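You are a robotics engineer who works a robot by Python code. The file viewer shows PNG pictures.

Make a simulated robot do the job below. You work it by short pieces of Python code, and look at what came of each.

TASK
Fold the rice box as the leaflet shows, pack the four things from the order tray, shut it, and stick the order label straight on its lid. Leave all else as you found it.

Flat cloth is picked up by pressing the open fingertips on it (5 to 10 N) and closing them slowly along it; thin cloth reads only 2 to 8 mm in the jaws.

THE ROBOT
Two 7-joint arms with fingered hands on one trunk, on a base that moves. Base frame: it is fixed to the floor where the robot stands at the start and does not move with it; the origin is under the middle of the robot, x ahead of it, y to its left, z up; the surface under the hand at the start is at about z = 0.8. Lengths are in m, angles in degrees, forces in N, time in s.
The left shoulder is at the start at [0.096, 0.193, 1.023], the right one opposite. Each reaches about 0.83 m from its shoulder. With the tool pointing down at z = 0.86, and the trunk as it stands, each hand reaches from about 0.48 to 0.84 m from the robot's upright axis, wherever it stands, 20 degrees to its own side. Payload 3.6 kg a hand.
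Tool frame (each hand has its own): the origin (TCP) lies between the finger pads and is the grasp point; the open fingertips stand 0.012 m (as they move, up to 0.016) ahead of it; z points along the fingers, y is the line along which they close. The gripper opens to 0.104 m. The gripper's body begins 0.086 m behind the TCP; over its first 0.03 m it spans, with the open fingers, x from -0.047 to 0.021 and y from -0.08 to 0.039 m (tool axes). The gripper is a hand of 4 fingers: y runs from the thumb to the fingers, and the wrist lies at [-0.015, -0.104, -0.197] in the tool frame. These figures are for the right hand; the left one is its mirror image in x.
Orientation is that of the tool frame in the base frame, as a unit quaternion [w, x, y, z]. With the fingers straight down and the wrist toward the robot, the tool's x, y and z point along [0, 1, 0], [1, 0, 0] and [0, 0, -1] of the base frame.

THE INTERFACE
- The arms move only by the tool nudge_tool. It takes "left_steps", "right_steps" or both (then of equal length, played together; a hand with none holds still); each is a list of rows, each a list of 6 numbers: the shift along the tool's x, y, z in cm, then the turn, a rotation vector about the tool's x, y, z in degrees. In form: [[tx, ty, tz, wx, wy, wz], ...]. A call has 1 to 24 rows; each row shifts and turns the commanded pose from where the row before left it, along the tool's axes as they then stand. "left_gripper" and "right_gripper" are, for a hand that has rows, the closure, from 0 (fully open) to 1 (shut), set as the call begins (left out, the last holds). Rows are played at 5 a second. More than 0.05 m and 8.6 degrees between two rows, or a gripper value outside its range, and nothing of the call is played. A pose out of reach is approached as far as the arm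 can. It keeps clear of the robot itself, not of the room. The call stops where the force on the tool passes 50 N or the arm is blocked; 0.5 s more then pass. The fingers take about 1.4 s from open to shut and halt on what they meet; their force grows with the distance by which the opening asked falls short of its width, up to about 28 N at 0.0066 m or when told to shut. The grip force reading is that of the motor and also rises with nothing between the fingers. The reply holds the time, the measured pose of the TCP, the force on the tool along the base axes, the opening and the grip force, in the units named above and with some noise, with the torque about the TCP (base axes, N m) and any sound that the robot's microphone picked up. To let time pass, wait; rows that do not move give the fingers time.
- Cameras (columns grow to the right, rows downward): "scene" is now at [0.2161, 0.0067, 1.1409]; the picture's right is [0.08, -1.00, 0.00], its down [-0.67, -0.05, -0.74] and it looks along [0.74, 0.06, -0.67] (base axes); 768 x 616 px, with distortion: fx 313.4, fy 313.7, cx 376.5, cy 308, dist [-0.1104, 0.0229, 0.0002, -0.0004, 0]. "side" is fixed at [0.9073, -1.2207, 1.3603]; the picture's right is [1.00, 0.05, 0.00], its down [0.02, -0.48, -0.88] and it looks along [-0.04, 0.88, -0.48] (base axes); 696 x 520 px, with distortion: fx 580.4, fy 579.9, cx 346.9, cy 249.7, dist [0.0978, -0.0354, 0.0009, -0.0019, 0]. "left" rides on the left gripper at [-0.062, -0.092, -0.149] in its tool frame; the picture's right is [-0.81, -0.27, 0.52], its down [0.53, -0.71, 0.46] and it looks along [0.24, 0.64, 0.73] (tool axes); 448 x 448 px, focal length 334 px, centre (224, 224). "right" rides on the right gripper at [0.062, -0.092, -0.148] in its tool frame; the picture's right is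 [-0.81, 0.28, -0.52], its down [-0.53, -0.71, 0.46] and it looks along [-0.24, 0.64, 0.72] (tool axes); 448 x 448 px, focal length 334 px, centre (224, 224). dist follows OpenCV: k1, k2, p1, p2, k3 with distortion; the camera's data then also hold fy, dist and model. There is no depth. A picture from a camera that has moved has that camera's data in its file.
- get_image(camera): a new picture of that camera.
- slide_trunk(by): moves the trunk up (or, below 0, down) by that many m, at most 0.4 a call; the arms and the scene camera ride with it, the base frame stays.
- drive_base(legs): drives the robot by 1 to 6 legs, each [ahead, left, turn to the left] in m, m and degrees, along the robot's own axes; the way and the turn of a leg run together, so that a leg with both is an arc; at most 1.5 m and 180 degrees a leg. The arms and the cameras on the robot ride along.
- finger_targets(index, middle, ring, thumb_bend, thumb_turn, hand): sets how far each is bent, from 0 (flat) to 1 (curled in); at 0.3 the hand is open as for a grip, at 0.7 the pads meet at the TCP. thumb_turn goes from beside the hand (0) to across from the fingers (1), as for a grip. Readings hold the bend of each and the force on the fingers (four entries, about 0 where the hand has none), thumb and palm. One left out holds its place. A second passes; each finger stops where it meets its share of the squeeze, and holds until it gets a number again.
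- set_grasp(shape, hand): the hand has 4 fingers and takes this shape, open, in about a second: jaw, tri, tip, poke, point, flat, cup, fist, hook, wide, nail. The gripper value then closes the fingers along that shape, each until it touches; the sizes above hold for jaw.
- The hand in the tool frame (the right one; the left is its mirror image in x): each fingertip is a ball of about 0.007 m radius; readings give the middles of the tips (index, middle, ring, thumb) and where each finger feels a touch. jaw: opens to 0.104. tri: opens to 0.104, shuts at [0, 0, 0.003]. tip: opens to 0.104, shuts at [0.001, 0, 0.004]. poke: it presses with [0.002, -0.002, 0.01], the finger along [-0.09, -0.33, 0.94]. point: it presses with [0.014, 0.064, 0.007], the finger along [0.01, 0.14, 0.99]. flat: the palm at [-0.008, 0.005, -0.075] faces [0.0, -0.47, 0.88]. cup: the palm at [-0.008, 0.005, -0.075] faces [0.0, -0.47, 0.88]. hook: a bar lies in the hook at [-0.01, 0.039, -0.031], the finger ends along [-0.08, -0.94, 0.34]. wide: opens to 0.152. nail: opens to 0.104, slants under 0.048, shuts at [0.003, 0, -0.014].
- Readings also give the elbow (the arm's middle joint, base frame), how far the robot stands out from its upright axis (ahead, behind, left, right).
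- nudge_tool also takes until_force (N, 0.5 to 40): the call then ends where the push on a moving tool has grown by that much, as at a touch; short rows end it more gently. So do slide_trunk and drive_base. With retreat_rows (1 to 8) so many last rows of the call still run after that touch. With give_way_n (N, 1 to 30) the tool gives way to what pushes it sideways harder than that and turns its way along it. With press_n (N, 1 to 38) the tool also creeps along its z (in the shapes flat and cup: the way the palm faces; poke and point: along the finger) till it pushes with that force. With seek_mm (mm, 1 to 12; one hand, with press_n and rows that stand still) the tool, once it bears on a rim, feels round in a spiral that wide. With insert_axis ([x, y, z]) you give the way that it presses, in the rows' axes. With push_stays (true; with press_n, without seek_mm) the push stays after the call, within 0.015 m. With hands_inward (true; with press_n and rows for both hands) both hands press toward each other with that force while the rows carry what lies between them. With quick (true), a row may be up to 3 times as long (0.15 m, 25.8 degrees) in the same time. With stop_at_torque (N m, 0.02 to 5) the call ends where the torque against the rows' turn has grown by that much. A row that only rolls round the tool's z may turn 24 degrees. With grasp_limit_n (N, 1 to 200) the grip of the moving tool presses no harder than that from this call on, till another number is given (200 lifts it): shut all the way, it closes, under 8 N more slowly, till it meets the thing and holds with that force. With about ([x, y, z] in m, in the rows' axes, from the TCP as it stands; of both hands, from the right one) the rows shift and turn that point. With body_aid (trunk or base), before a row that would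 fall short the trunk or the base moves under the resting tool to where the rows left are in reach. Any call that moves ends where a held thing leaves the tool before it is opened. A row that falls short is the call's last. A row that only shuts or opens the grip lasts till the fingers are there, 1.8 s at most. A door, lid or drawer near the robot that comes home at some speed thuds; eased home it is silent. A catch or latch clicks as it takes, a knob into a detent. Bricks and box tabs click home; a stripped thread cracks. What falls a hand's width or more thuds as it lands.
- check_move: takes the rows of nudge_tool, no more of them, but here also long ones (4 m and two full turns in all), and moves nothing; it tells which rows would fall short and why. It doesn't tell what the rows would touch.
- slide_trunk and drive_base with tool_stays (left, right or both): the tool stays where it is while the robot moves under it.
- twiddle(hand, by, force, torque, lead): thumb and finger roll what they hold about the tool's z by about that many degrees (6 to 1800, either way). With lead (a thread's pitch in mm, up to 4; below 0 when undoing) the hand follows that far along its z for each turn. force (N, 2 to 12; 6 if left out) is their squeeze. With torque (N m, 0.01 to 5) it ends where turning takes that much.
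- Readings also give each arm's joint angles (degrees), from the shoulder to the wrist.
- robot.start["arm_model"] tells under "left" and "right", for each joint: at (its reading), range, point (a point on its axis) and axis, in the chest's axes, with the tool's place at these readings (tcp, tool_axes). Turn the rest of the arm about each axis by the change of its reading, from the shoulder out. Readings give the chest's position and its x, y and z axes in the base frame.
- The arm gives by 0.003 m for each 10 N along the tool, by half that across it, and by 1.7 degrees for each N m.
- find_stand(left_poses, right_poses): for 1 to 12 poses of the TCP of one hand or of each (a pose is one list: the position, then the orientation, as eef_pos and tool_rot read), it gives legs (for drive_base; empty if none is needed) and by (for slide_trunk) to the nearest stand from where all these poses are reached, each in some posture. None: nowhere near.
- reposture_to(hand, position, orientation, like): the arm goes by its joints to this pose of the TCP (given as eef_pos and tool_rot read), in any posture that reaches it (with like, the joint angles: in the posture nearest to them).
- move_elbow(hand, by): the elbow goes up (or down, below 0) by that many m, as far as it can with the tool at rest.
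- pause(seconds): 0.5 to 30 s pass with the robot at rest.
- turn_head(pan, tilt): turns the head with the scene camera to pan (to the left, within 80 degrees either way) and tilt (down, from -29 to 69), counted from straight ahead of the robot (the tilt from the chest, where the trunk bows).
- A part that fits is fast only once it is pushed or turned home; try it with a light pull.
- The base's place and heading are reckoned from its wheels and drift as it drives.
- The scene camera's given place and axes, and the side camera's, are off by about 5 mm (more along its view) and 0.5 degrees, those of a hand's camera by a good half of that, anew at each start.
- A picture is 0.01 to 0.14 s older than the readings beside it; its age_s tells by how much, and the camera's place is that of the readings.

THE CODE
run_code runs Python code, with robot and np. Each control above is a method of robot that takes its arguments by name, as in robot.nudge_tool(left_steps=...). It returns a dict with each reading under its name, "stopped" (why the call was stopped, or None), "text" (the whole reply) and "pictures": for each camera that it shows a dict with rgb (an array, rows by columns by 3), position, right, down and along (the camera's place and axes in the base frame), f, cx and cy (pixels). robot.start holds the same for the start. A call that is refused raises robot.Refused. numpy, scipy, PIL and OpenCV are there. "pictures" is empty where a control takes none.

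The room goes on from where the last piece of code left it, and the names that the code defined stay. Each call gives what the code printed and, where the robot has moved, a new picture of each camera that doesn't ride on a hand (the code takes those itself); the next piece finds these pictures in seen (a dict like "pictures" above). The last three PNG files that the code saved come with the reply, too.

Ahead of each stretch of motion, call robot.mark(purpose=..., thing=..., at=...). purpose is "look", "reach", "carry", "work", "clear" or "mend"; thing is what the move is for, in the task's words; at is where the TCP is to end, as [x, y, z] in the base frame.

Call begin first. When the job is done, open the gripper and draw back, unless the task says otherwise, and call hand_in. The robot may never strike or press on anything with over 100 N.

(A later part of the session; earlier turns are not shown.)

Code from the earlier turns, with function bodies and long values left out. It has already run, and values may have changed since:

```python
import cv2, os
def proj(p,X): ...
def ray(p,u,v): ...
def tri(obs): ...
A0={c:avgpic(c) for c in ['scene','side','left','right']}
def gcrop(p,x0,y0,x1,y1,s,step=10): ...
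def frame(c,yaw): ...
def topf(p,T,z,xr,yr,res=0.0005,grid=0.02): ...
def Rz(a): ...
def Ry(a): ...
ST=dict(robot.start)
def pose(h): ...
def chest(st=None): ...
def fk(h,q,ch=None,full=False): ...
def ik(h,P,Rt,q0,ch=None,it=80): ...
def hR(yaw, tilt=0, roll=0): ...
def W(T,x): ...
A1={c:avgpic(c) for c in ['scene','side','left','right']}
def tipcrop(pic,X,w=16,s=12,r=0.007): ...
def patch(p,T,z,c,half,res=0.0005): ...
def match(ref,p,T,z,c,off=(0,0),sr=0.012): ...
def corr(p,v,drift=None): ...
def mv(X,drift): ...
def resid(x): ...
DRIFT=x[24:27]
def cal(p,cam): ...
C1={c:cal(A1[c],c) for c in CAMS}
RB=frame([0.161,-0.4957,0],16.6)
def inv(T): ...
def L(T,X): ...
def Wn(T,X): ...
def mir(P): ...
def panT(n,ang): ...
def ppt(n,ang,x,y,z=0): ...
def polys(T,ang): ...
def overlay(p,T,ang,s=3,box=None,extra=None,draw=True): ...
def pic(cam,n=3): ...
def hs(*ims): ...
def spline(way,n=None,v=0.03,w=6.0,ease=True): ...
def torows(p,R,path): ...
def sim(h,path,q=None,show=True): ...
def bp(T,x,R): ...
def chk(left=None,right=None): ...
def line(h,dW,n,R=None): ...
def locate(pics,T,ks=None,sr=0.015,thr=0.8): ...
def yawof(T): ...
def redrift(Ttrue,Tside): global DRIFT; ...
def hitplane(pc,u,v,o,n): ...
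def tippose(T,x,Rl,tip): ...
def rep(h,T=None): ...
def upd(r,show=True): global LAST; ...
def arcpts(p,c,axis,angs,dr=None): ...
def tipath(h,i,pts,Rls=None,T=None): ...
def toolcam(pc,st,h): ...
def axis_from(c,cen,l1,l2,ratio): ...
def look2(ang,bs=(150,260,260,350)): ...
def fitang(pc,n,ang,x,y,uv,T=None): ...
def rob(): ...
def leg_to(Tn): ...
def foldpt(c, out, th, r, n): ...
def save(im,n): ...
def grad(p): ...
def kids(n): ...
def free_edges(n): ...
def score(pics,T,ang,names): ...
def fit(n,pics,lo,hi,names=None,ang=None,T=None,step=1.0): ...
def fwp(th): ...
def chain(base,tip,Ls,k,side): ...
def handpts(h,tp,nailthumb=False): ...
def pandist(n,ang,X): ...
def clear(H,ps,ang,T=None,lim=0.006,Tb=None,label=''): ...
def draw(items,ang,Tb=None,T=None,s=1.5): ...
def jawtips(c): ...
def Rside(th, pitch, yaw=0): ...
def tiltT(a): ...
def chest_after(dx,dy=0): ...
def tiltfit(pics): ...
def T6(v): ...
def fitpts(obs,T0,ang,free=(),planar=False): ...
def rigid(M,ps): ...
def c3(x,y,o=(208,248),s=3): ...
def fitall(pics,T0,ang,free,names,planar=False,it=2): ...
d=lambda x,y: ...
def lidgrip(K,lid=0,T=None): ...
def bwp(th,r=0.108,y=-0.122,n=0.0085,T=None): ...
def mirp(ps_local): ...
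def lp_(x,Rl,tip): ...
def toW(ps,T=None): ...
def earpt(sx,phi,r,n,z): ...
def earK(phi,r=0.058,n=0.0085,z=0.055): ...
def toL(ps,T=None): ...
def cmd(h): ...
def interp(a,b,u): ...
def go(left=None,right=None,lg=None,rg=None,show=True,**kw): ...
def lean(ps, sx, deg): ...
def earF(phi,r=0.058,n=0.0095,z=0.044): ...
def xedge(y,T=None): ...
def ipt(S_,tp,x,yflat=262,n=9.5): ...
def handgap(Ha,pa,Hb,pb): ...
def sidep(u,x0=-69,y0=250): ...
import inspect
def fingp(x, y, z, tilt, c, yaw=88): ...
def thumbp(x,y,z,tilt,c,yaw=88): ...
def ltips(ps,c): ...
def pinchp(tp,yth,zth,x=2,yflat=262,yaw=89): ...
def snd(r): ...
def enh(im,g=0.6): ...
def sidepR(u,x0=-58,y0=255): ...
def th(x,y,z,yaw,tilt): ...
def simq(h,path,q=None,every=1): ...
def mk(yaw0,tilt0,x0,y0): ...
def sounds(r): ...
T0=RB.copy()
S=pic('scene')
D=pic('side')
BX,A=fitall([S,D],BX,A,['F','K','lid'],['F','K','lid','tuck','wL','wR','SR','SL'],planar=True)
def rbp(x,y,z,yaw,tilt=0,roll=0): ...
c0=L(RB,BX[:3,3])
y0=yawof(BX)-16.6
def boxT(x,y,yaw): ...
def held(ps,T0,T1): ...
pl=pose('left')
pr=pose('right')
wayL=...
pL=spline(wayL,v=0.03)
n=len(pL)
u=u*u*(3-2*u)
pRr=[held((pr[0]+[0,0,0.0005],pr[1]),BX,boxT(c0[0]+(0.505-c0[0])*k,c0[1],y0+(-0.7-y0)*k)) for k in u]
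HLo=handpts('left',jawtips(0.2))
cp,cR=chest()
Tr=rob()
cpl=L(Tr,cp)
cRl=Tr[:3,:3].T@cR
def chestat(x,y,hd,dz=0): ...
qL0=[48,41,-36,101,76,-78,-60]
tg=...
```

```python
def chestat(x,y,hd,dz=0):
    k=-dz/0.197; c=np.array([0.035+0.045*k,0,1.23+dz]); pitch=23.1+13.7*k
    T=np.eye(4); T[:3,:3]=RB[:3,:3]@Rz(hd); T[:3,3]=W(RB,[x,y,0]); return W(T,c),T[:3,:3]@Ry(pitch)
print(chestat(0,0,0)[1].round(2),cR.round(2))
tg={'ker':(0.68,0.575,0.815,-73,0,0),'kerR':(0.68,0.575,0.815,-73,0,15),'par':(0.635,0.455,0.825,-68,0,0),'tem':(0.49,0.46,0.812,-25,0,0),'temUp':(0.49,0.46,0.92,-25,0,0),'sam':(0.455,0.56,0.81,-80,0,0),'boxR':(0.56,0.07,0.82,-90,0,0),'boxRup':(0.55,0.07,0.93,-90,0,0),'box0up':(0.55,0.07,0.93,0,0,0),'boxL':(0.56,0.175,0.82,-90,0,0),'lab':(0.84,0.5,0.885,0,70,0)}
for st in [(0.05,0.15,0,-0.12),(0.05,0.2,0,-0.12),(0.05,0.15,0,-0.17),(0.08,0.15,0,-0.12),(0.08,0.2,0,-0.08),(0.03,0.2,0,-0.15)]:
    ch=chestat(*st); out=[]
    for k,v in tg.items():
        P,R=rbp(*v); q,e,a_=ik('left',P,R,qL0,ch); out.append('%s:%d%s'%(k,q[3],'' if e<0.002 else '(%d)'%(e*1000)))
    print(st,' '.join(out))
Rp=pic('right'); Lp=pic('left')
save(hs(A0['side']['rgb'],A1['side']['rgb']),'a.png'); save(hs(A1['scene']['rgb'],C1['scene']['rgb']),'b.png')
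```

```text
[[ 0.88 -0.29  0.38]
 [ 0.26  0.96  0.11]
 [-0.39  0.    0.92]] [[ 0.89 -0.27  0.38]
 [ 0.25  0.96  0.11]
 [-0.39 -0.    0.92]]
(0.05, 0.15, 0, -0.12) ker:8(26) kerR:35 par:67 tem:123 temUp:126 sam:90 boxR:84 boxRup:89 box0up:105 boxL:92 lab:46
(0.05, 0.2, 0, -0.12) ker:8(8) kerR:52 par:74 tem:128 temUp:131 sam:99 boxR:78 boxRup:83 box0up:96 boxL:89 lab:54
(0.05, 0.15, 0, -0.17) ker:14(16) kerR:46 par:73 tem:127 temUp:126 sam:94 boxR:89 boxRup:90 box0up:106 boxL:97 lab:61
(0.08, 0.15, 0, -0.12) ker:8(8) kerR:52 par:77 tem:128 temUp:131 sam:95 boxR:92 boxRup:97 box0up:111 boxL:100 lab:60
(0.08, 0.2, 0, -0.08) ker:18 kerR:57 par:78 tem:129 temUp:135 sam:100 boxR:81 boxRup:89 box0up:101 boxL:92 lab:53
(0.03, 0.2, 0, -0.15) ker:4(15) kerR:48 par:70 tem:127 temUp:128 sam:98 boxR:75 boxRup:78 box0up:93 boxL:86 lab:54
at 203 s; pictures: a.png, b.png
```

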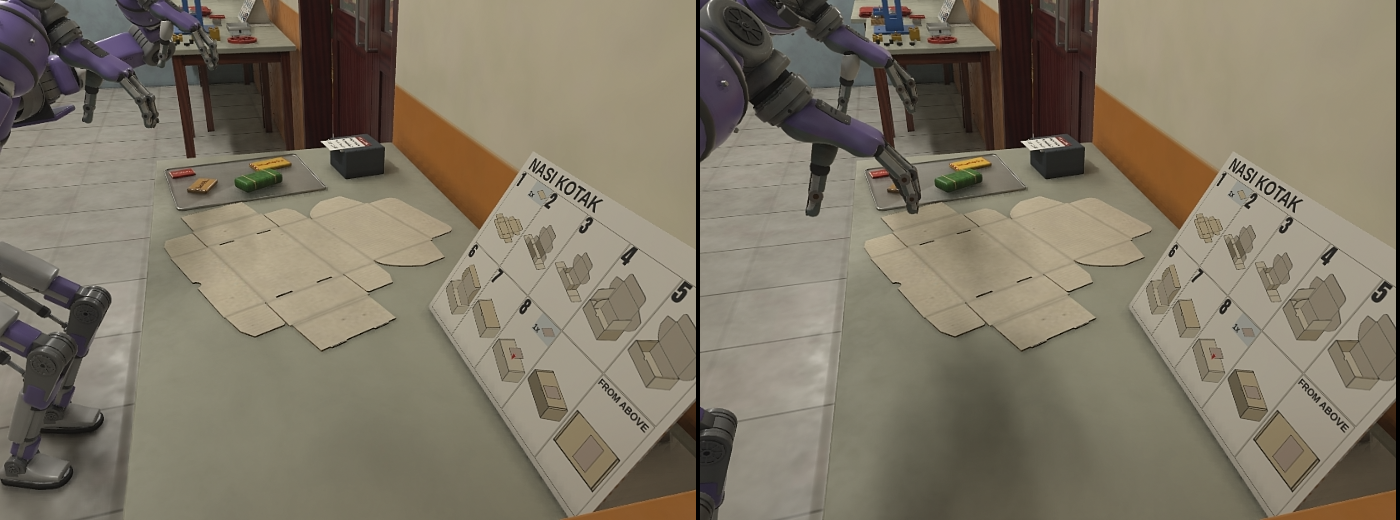

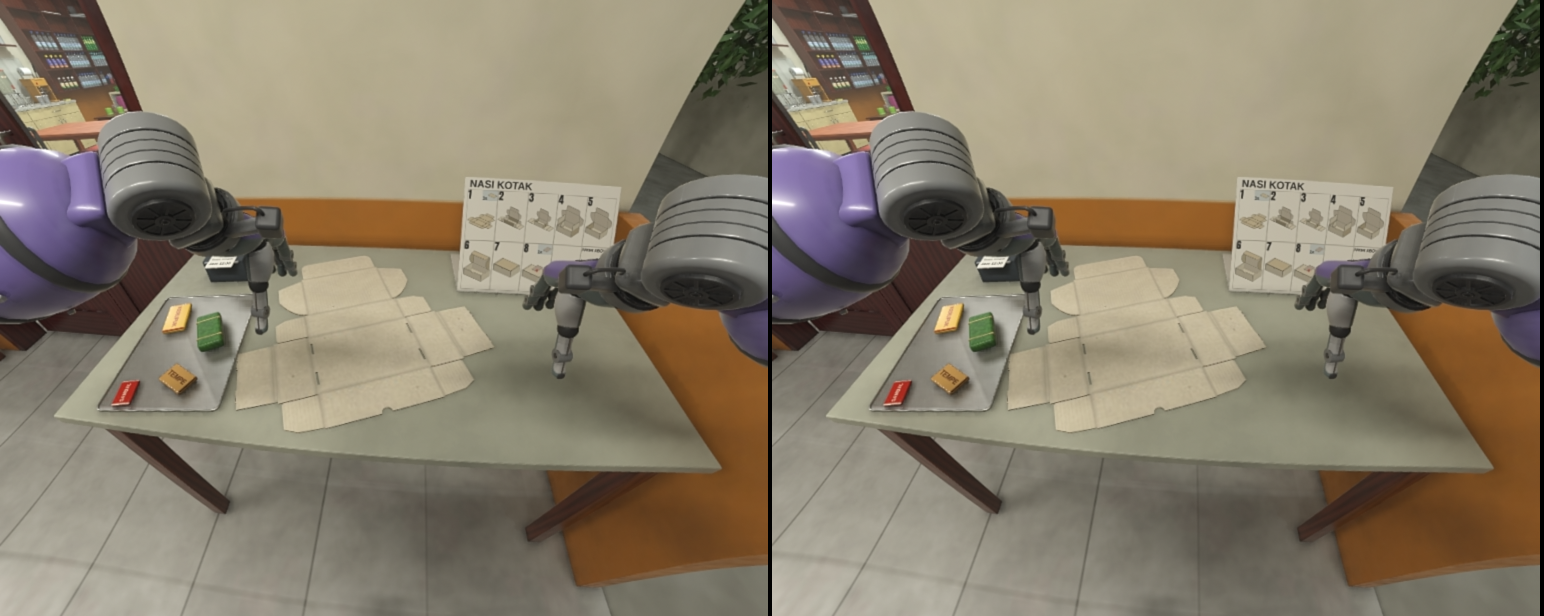

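```python
Tr=rob(); print(L(RB,Tr[:3,3]).round(4),yawof(Tr)-16.6)
wayL=[cmd('left'),(pl[0]+[0,0,0.06],pl[1]),(pl[0]+RB[:3,:3]@[0,0.012,0.112],pl[1]),rbp(0.45,0.22,0.975,-82,0,6),rbp(0.49,0.30,1.0,-74,0,15)]
pL=spline(wayL,v=0.028); n=len(pL)
tx,ty,tyaw=0.51,-0.015,-0.7
u=np.clip((np.arange(1,n+1)-4)/(n-4),0,1); u=u*u*(3-2*u)
pRr=[held((pr[0]+[0,0,0.0005],pr[1]),BX,boxT(c0[0]+(tx-c0[0])*k,c0[1]+(ty-c0[1])*k,y0+(tyaw-y0)*k)) for k in u]
print(n); sim('left',pL); sim('right',pRr)
BXh=inv(np.vstack([np.c_[pr[1],pr[0]],[0,0,0,1]]))@BX   # box in the right tool frame
robot.mark(purpose='carry',thing='rice box, onto the table beside the order tray',at=pRr[-1][0].tolist())
r=go(left=pL,right=pRr,left_from=cmd('left'))
def toolT(h):
    p,R=pose(h); T=np.eye(4); T[:3,:3]=R; T[:3,3]=p; return T
def flat(T): return frame([T[0,3],T[1,3],0.804],yawof(T))
BX=flat(toolT('right')@BXh)
S=pic('scene'); D=pic('side')
save(hs(overlay(S,BX,A,3,(240,190,560,470)),overlay(D,BX,A,3,(110,80,330,380))),'a.png')
```

```text
[-0.    -0.021  0.   ] -0.7000000000000011
13
left worst 0.0 max step 4 end [ 58.  70. -26. 100.  98. -70. -61.]
right worst 0.0 max step 4 end [ 69.  36. -54.  81.  87. -70. -61.]
t=206.0 stopped: None | left joints allow a turn about the tool's z of: [140.0, -130.0] right joints allow a turn about the tool's z of: [180.0, -120.0]
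  left [ 0.544 -0.066  0.998] F [0.3, 0.1, -0.7] open 0.0834 ff [0.0, 0.0, 0.1, 0.1, 0.0, 0.0] q [51, 61, -12, 100, 90, -81, -60]
  right [ 0.675 -0.486  0.837] F [-0.6, 0.1, 2.0] open 0.0099 ff [13.0, 6.4, 2.7, 0.0, 21.6, 0.1] q [67, 34, -50, 81, 84, -72, -61]
at 206 s; pictures: scene, side, a.png
```

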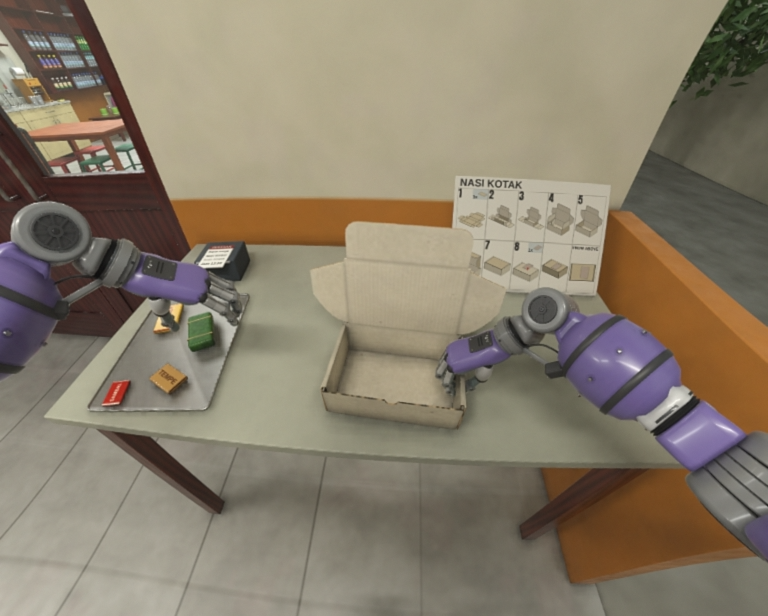

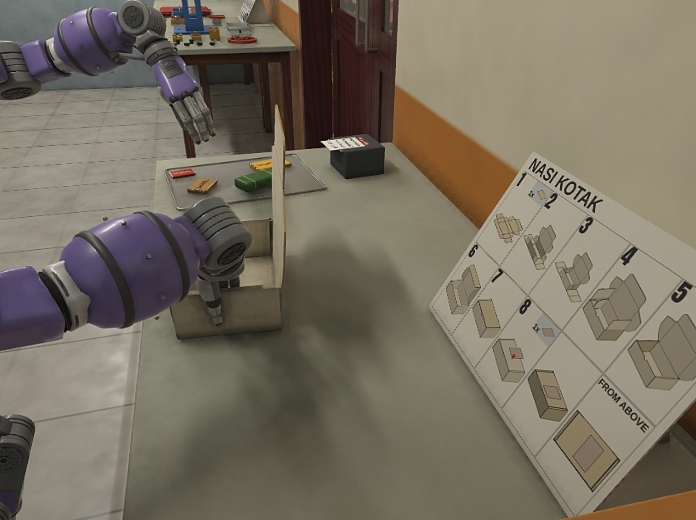

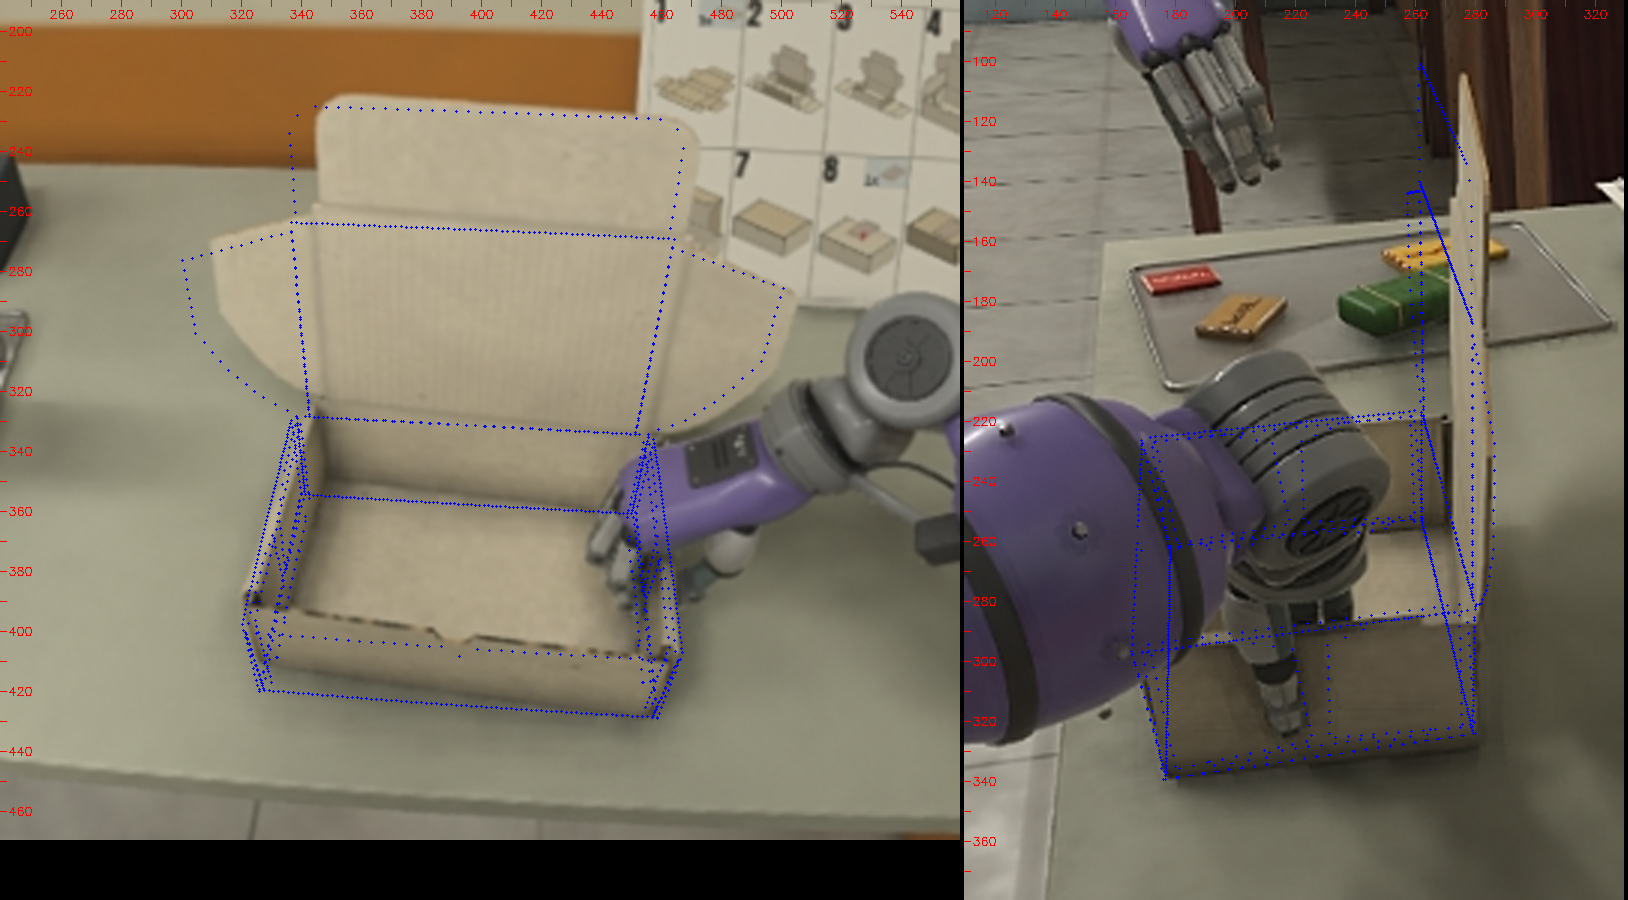

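```python
S=pic('scene',8); D=pic('side',8); Lp=pic('left',4); Rp=pic('right',4)
BX=BX@frame([0.006,-0.004,0],-4)
BX,A=fitall([S,D],BX,A,['F','K','lid'],['F','K','lid','tuck','wL','wR','SR','SL'],planar=True,it=3)
print('box RB',L(RB,BX[:3,3]).round(4),yawof(BX)-16.6)
save(hs(overlay(S,BX,A,3,(280,190,560,470)),overlay(D,BX,A,3,(130,80,330,380))),'a.png')
save(hs(gcrop(S,80,285,260,420,7),),'b.png')
save(hs(gcrop(A0['side'],160,150,300,215,12),),'c.png')
Sitem,Ditem=S,D
```

```text
score 14.0 {'F': 86.3, 'K': 86.9, 'lid': -1.4} moved [3.5 1.4 0. ] -0.73
box RB [ 0.522 -0.017  0.804] -5.796905394427187
at 206 s; pictures: a.png, b.png, c.png
```

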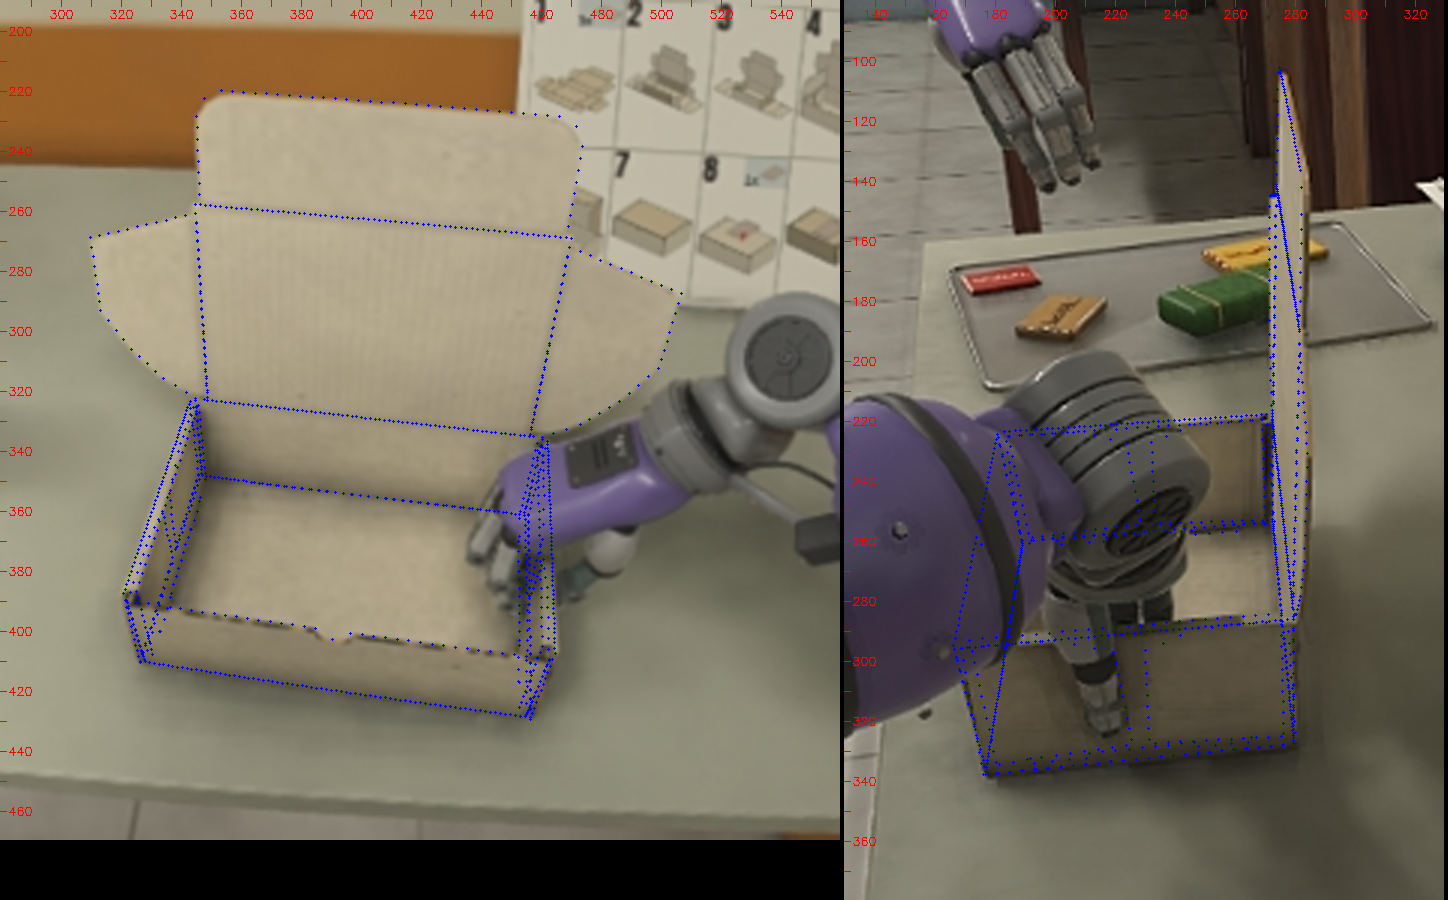

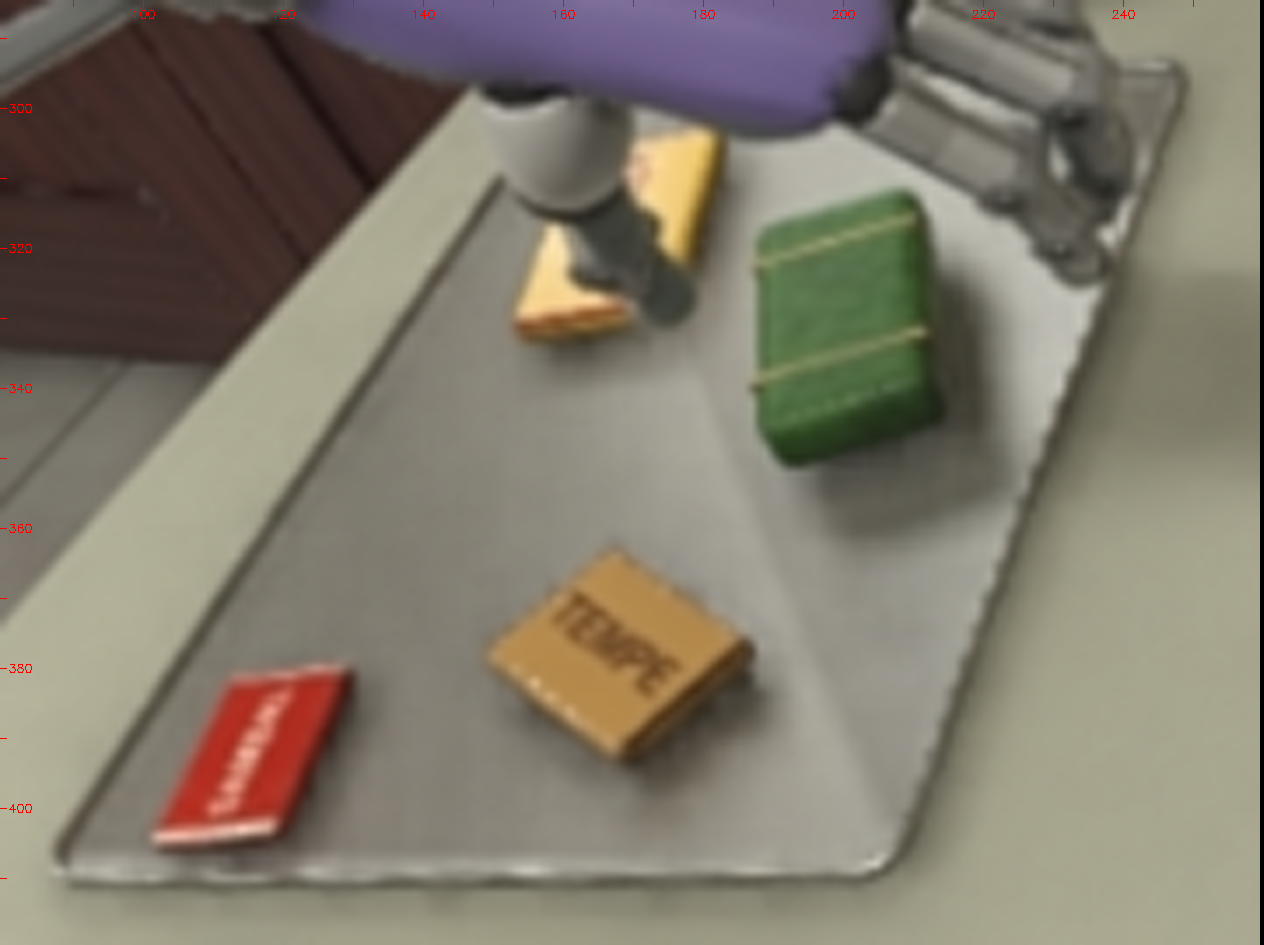

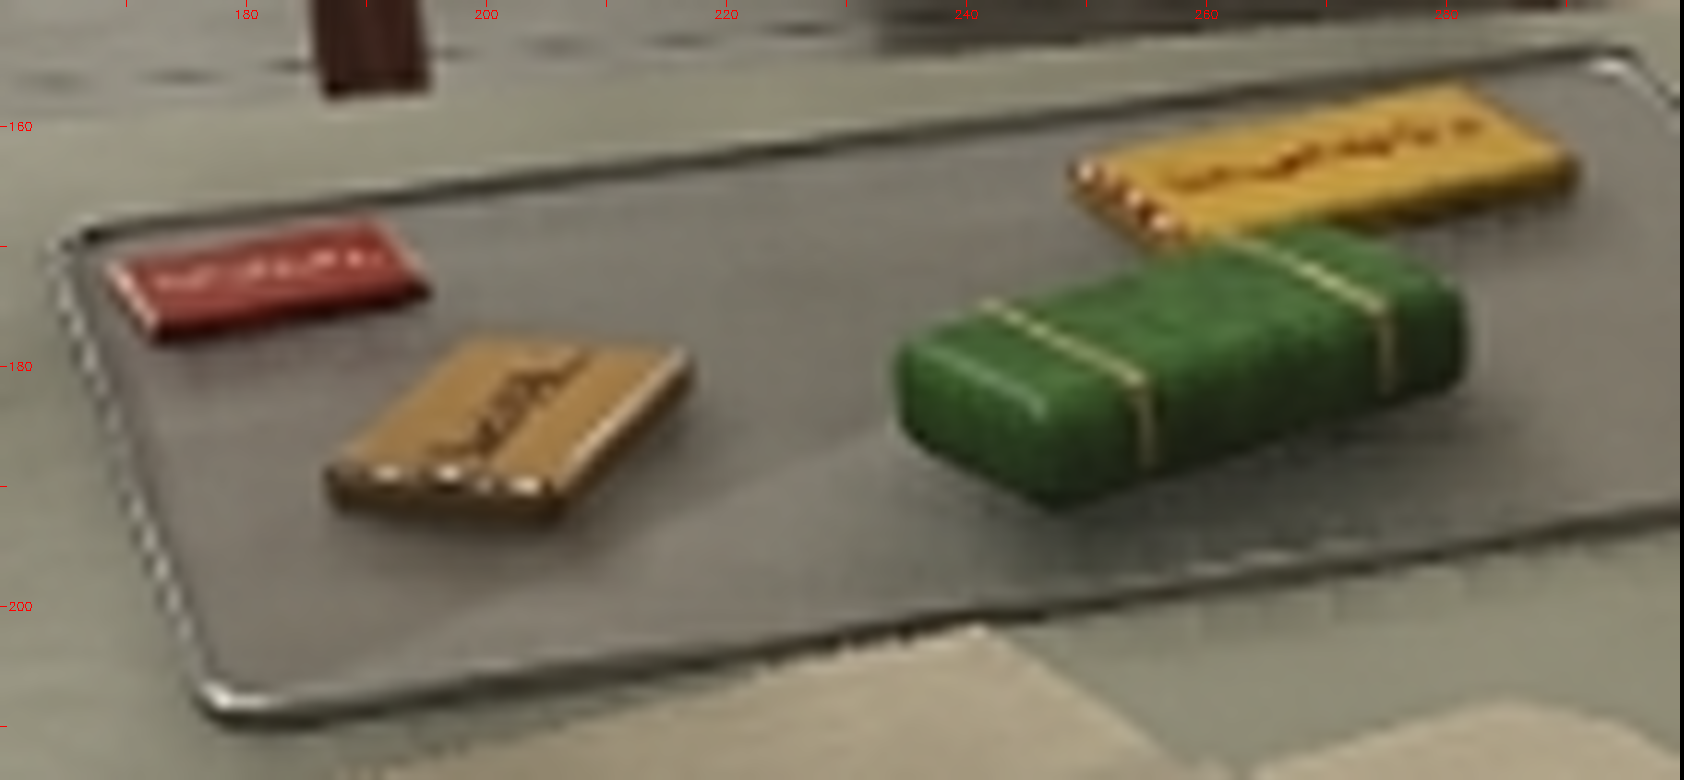

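```python
def tri2(p1,u1,p2,u2):
    o=[np.array(p1['position']),np.array(p2['position'])]; d=[ray(p1,*u1) if True else None,ray(p2,*u2)]
    return o,d
```

```text
at 206 s; pictures: none, as the robot has not moved
```

```python
obs={'tem':[((168.1,391.4),(187.0,188.5)),((186.6,376.4),(206.2,189.5)),((167.2,362.6),(217.0,178.7)),((149.1,378.1),(198.7,177.6))],
'sam':[((101.2,404.2),(168.7,171.3)),((119.2,402.8),(172.4,177.0)),((129.5,379.8),(194.9,173.1)),((112.1,381.6),(190.5,167.8))],
'par':[((186.9,339.5),(241.2,174.7)),((211.6,331.9),(254.8,181.4)),((210.2,315.5),(274.9,175.3)),((187.4,322.6),(261.8,169.5))],
'ker':[((153.1,330.5),(248.7,162.8)),((182.6,302.8),(291,162.8))]}
IT={}
for k,v in obs.items():
    P=[]
    for a_,b_ in v:
        X,e=tri([(Sitem,*a_),(Ditem,*b_)]); P.append(L(RB,X)); print(k,(P[-1]*1000).round(1),e)
    P=np.array(P); IT[k]=P
    if len(P)==4:
        e1=(P[1]-P[0]+P[2]-P[3])/2; e2=(P[3]-P[0]+P[2]-P[1])/2
        print(' centre',(P.mean(0)*1000).round(1),'e1',round(np.linalg.norm(e1)*1000),round(np.degrees(np.arctan2(e1[1],e1[0]))),'e2',round(np.linalg.norm(e2)*1000),round(np.degrees(np.arctan2(e2[1],e2[0]))))
# tray corners
for a_,b_ in [((88,409),(164.5,169.5)),((207,408),(177.5,208.5))]:
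    X,e=tri([(Sitem,*a_),(Ditem,*b_)]); print('tray',(L(RB,X)*1000).round(1),e)
save(hs(topf(Sitem,T0,0.815,(0.38,0.80),(0.33,0.70),0.0005),topf(Ditem,T0,0.815,(0.38,0.80),(0.33,0.70),0.0005)),'a.png')
```

```text
tem [461.6 445.6 815.7] [array([-0. , -0.2]), array([-0.1,  0.1])]
tem [503.8 425.8 815.2] [array([-0.2, -1.1]), array([-0.6,  0.8])]
tem [533.9 490.1 815.6] [array([-0.1, -0.6]), array([-0.3,  0.4])]
tem [490.6 509.6 815. ] [array([-0.1, -0.7]), array([-0.4,  0.5])]
 centre [497.5 467.8 815.4] e1 47 -25 e2 71 65
sam [419.5 580.7 812.2] [array([-0.1, -0.4]), array([-0.2,  0.3])]
sam [428.  544.3 809.9] [array([-0.1, -0.4]), array([-0.2,  0.2])]
sam [483.3 556.8 810.7] [array([-0. , -0.2]), array([-0.1,  0.1])]
sam [473.9 594.2 812.1] [array([-0. , -0.2]), array([-0.1,  0.2])]
 centre [451.2 569.  811.2] e1 38 -76 e2 56 13
par [592.1 465.3 830.1] [array([-0.1, -0.5]), array([-0.3,  0.4])]
par [619.4 415.4 829.7] [array([-0.1, -0.3]), array([-0.2,  0.3])]
par [672.7 444.5 829.6] [array([-0., -0.]), array([-0.,  0.])]
par [646.7 494.3 828.3] [array([-0.1, -0.3]), array([-0.1,  0.2])]
 centre [632.7 454.9 829.4] e1 56 -62 e2 61 28
ker [623.4 582.1 817.4] [array([0., 0.]), array([ 0., -0.])]
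ker [732.9 562.6 813.9] [array([-0. , -0.2]), array([-0.1,  0.2])]
tray [408.3 608.  807.7] [array([-0.1, -0.6]), array([-0.3,  0.4])]
tray [437.5 349.3 808.7] [array([-0.1, -0.4]), array([-0.2,  0.2])]
at 206 s; pictures: a.png
```

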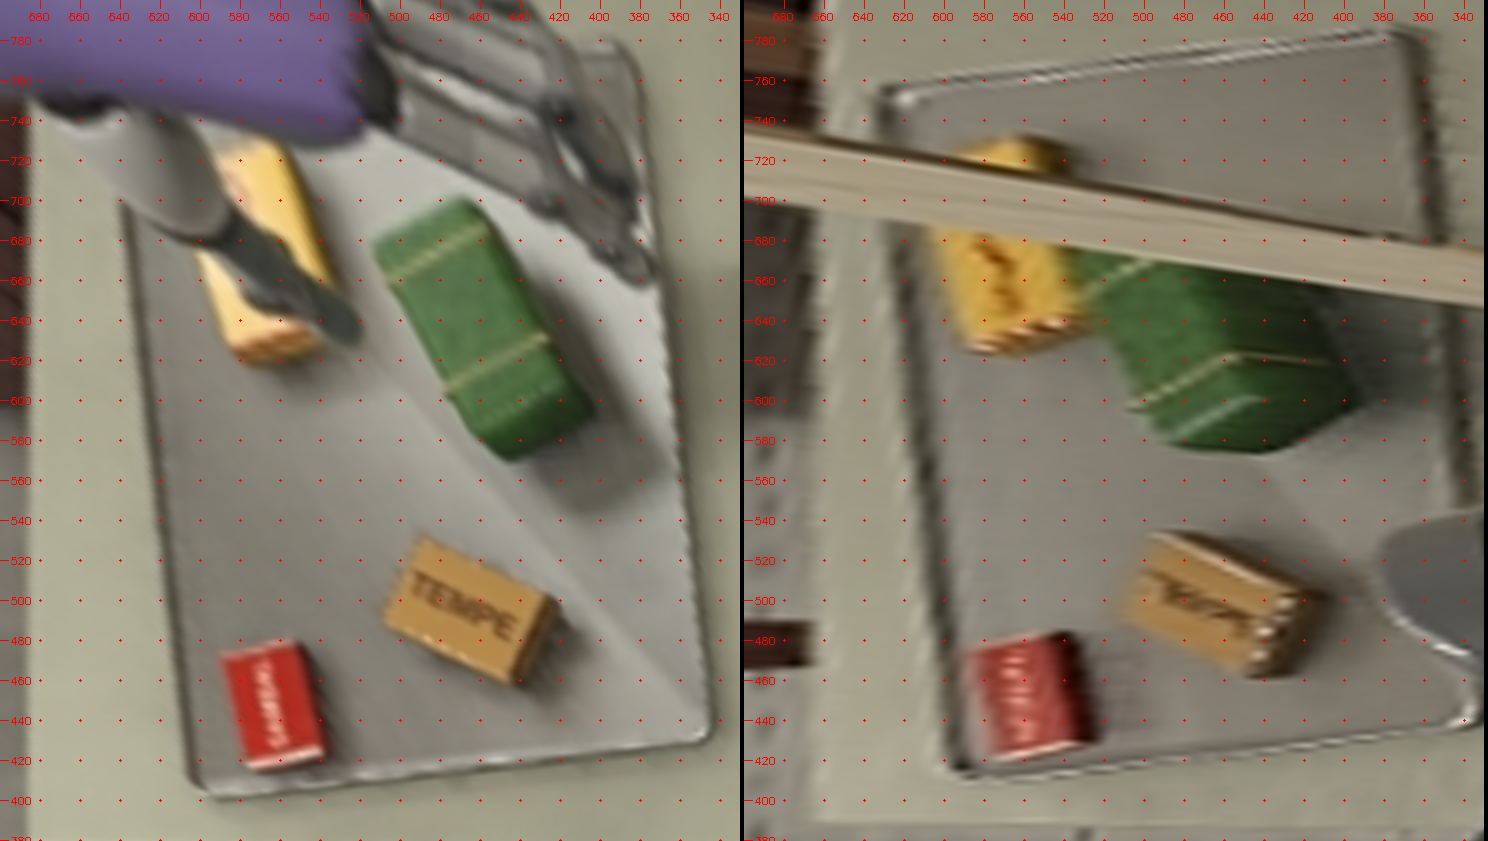

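```python
ITEM={'sam':dict(c=(0.4512,0.569),ax=13,l=56,w=38,h=8),'tem':dict(c=(0.4975,0.4678),ax=65,l=71,w=47,h=13),'ker':dict(c=(0.678,0.572),ax=19,l=97,w=54,h=13),'par':dict(c=(0.6327,0.4549),ax=28,l=108,w=56,h=27)}
BXh=inv(toolT('right'))@BX; Tr0=rob()
robot.mark(purpose='carry',thing='rice box, beside the order tray',at=(pose('right')[0]+Tr0[:3,:3]@[0.07,0.175,0]).tolist())
r=upd(robot.drive_base(legs=[[0.07,0.175,0]])); print(sounds(r))
Tr=rob(); print(L(RB,Tr[:3,3]).round(4),yawof(Tr)-16.6)
BX=flat(toolT('right')@BXh)
S=pic('scene',6); D=pic('side',6); Lp=pic('left',4); Rp=pic('right',4)
save(hs(overlay(S,BX,A,3,(260,190,560,470)),overlay(D,BX,A,3,(150,60,370,330))),'a.png')
save(hs(overlay(Lp,BX,A,2,(0,0,448,448)),overlay(Rp,BX,A,2,(0,0,448,448))),'b.png')
```

```text
t=208.2 stopped: None | 
  left [0.563 0.115 0.998] F [0.7, -0.4, 0.4] open 0.0834 ff [0.0, 0.0, 0.0, 0.0, 0.0, 0.0] q [51, 61, -12, 100, 90, -81, -60]
  right [ 0.693 -0.302  0.836] F [-0.5, 1.0, 2.1] open 0.0095 ff [13.0, 6.7, 2.0, 0.1, 21.2, 0.0] q [67, 34, -50, 81, 84, -72, -61]
[]
[0.068 0.152 0.   ] -0.8000000000000007
at 208 s; pictures: scene, side, a.png, b.png
```

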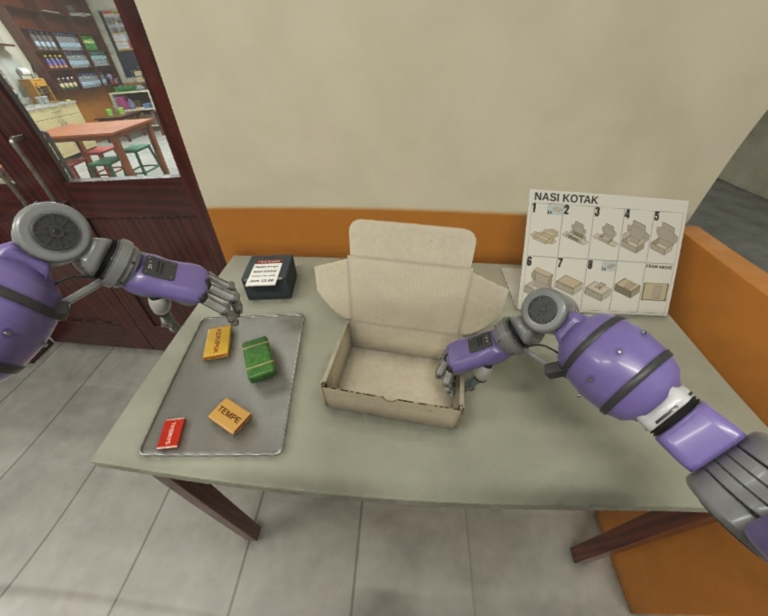

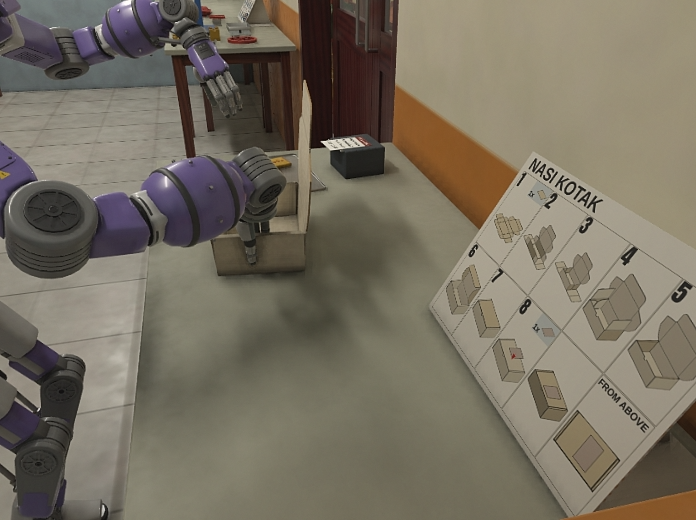

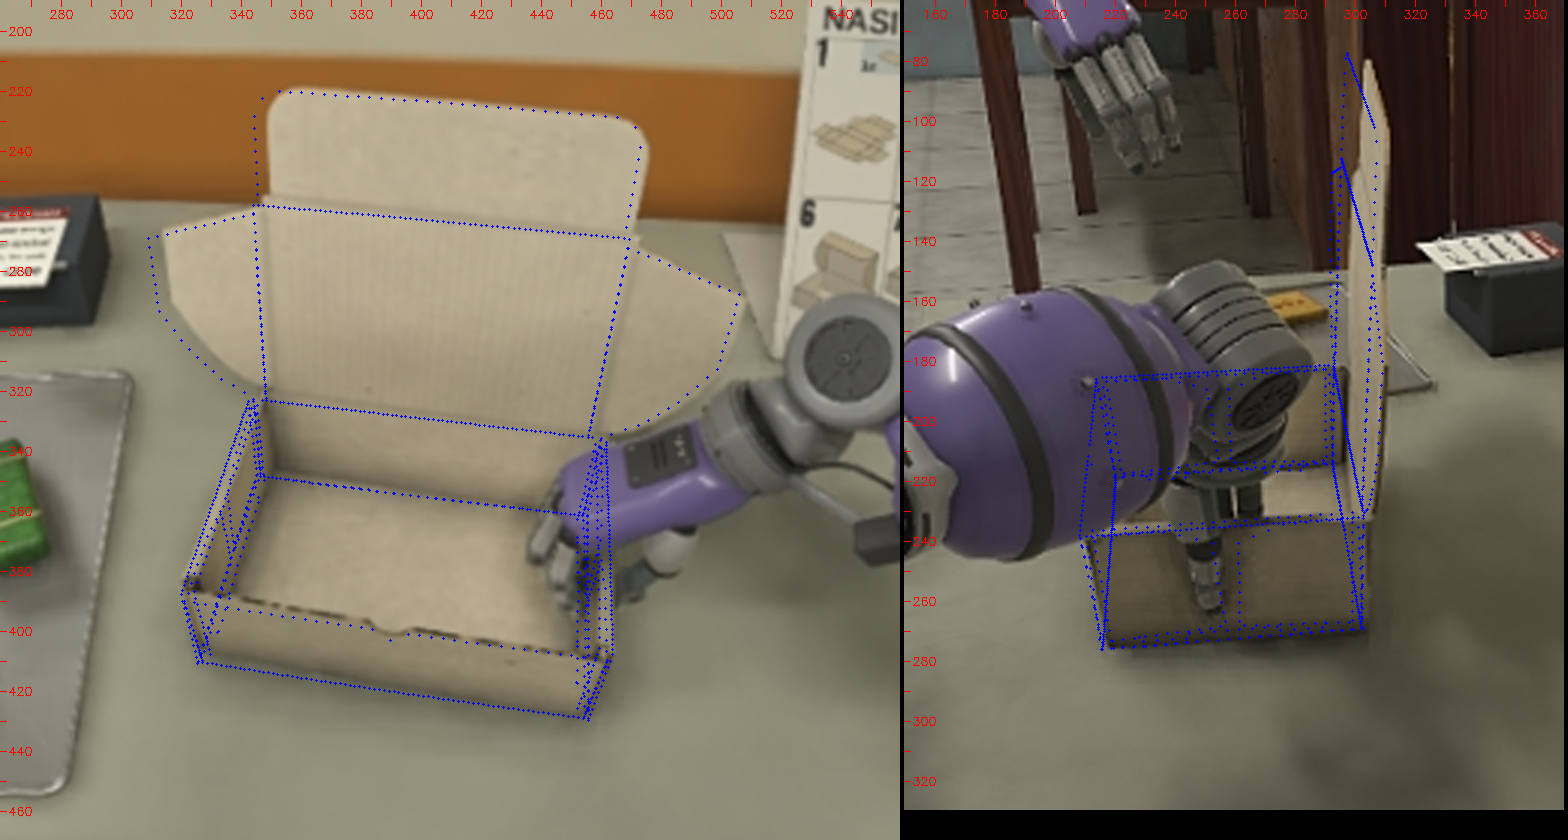

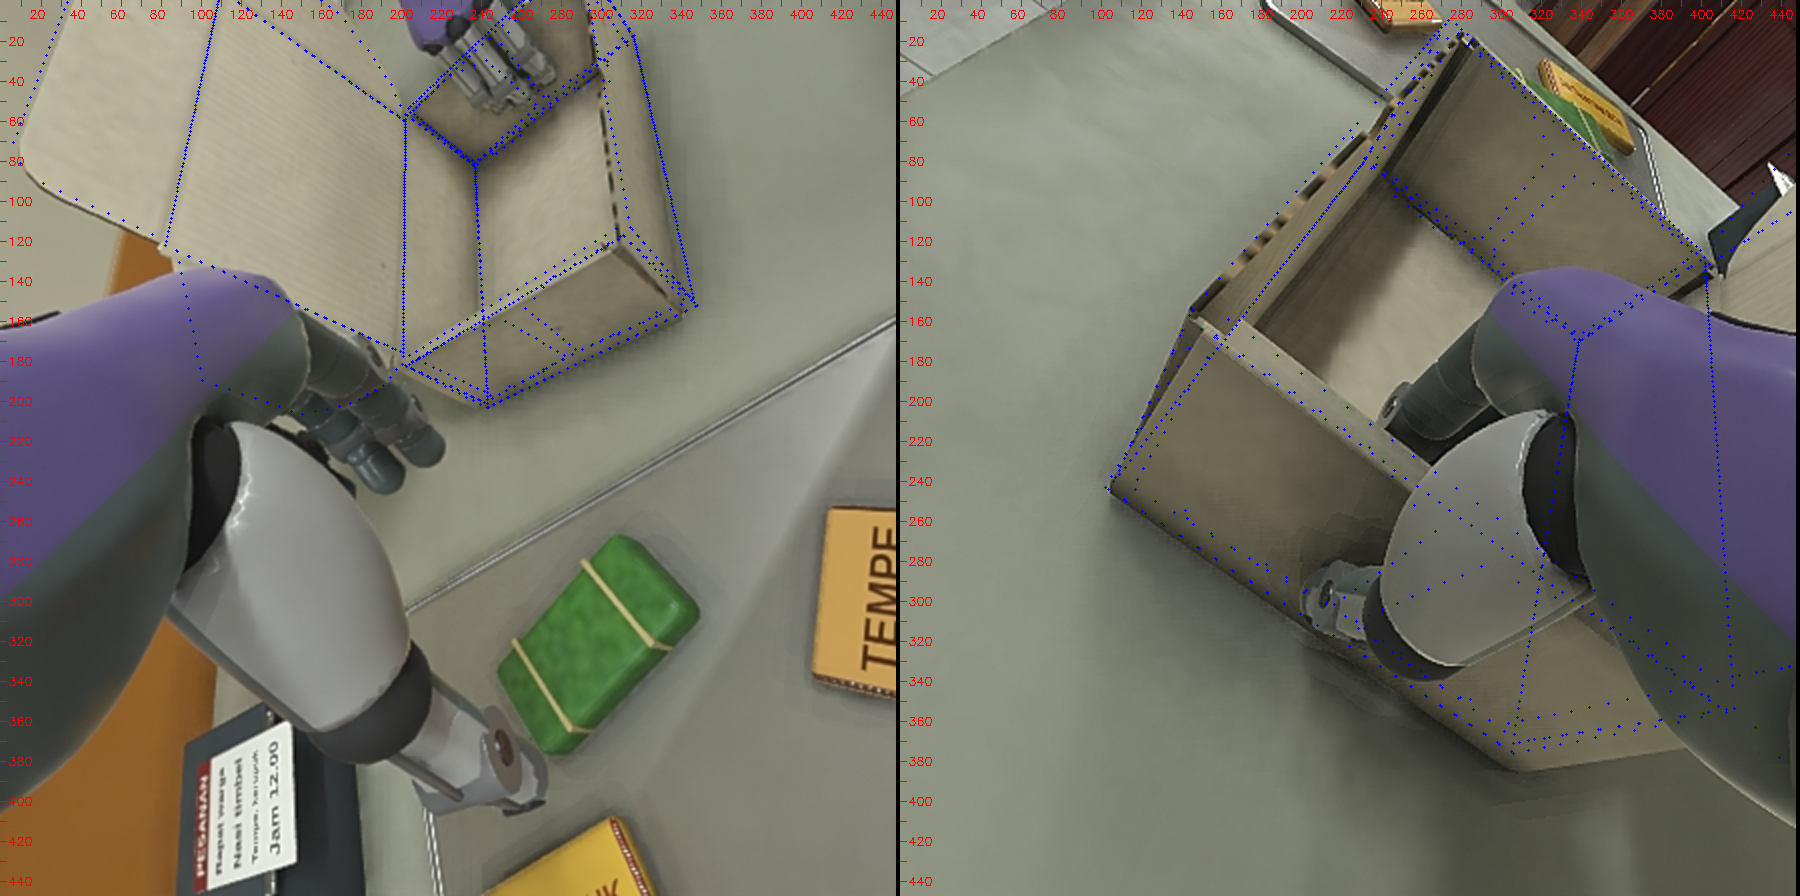

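```python
def itemT(k,RBx=None):
    RBx=RB if RBx is None else RBx; it=ITEM[k]; return RBx@frame([it['c'][0],it['c'][1],0.803],it['ax'])
def itempoly(k,RBx=None,z=None):
    it=ITEM[k]; l,w,h=it['l']/2,it['w']/2,it['h'] if z is None else z
    return Wn(itemT(k,RBx),np.array([[-l,-w,h],[l,-w,h],[l,w,h],[-l,w,h]])/1000)
def ovp(p,polys_,box,s):
    x0,y0,x1,y1=box; im=gcrop(p,*box,s)
    for v in polys_:
        for a_,b_ in zip(v,np.roll(v,-1,0)):
            for q in proj(p,np.linspace(a_,b_,max(2,int(np.linalg.norm(b_-a_)/0.005)))):
                if q[0]>-5000: cv2.circle(im,(int((q[0]-x0+.5)*s),int((q[1]-y0+.5)*s)),1,(0,0,255),-1)
    return im
PP=[itempoly(k) for k in ITEM]
save(hs(ovp(S,PP,(135,305,310,465),5),ovp(Lp,PP,(200,220,448,448),4)),'a.png')
BX,A=fitall([S,Lp,Rp],BX@frame([0.003,0,0],-1.5),A,['F','K','lid'],['F','K','lid','tuck','wL','wR','SR','SL'],planar=True,it=3)
print('box RB',L(RB,BX[:3,3]).round(4),yawof(BX)-16.6)
save(hs(overlay(S,BX,A,2,(260,190,560,470)),overlay(D,BX,A,2,(150,60,370,330)),overlay(Lp,BX,A,2,(0,0,400,250))),'b.png')
S2,D2,Lp2=S,D,Lp
```

```text
score 9.6 {'F': 86.8, 'K': 86.9, 'lid': -2.0} moved [ 0.9 -0.3  0. ] -0.38
box RB [0.596 0.153 0.804] -7.792006310519589
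at 208 s; pictures: a.png, b.png
```

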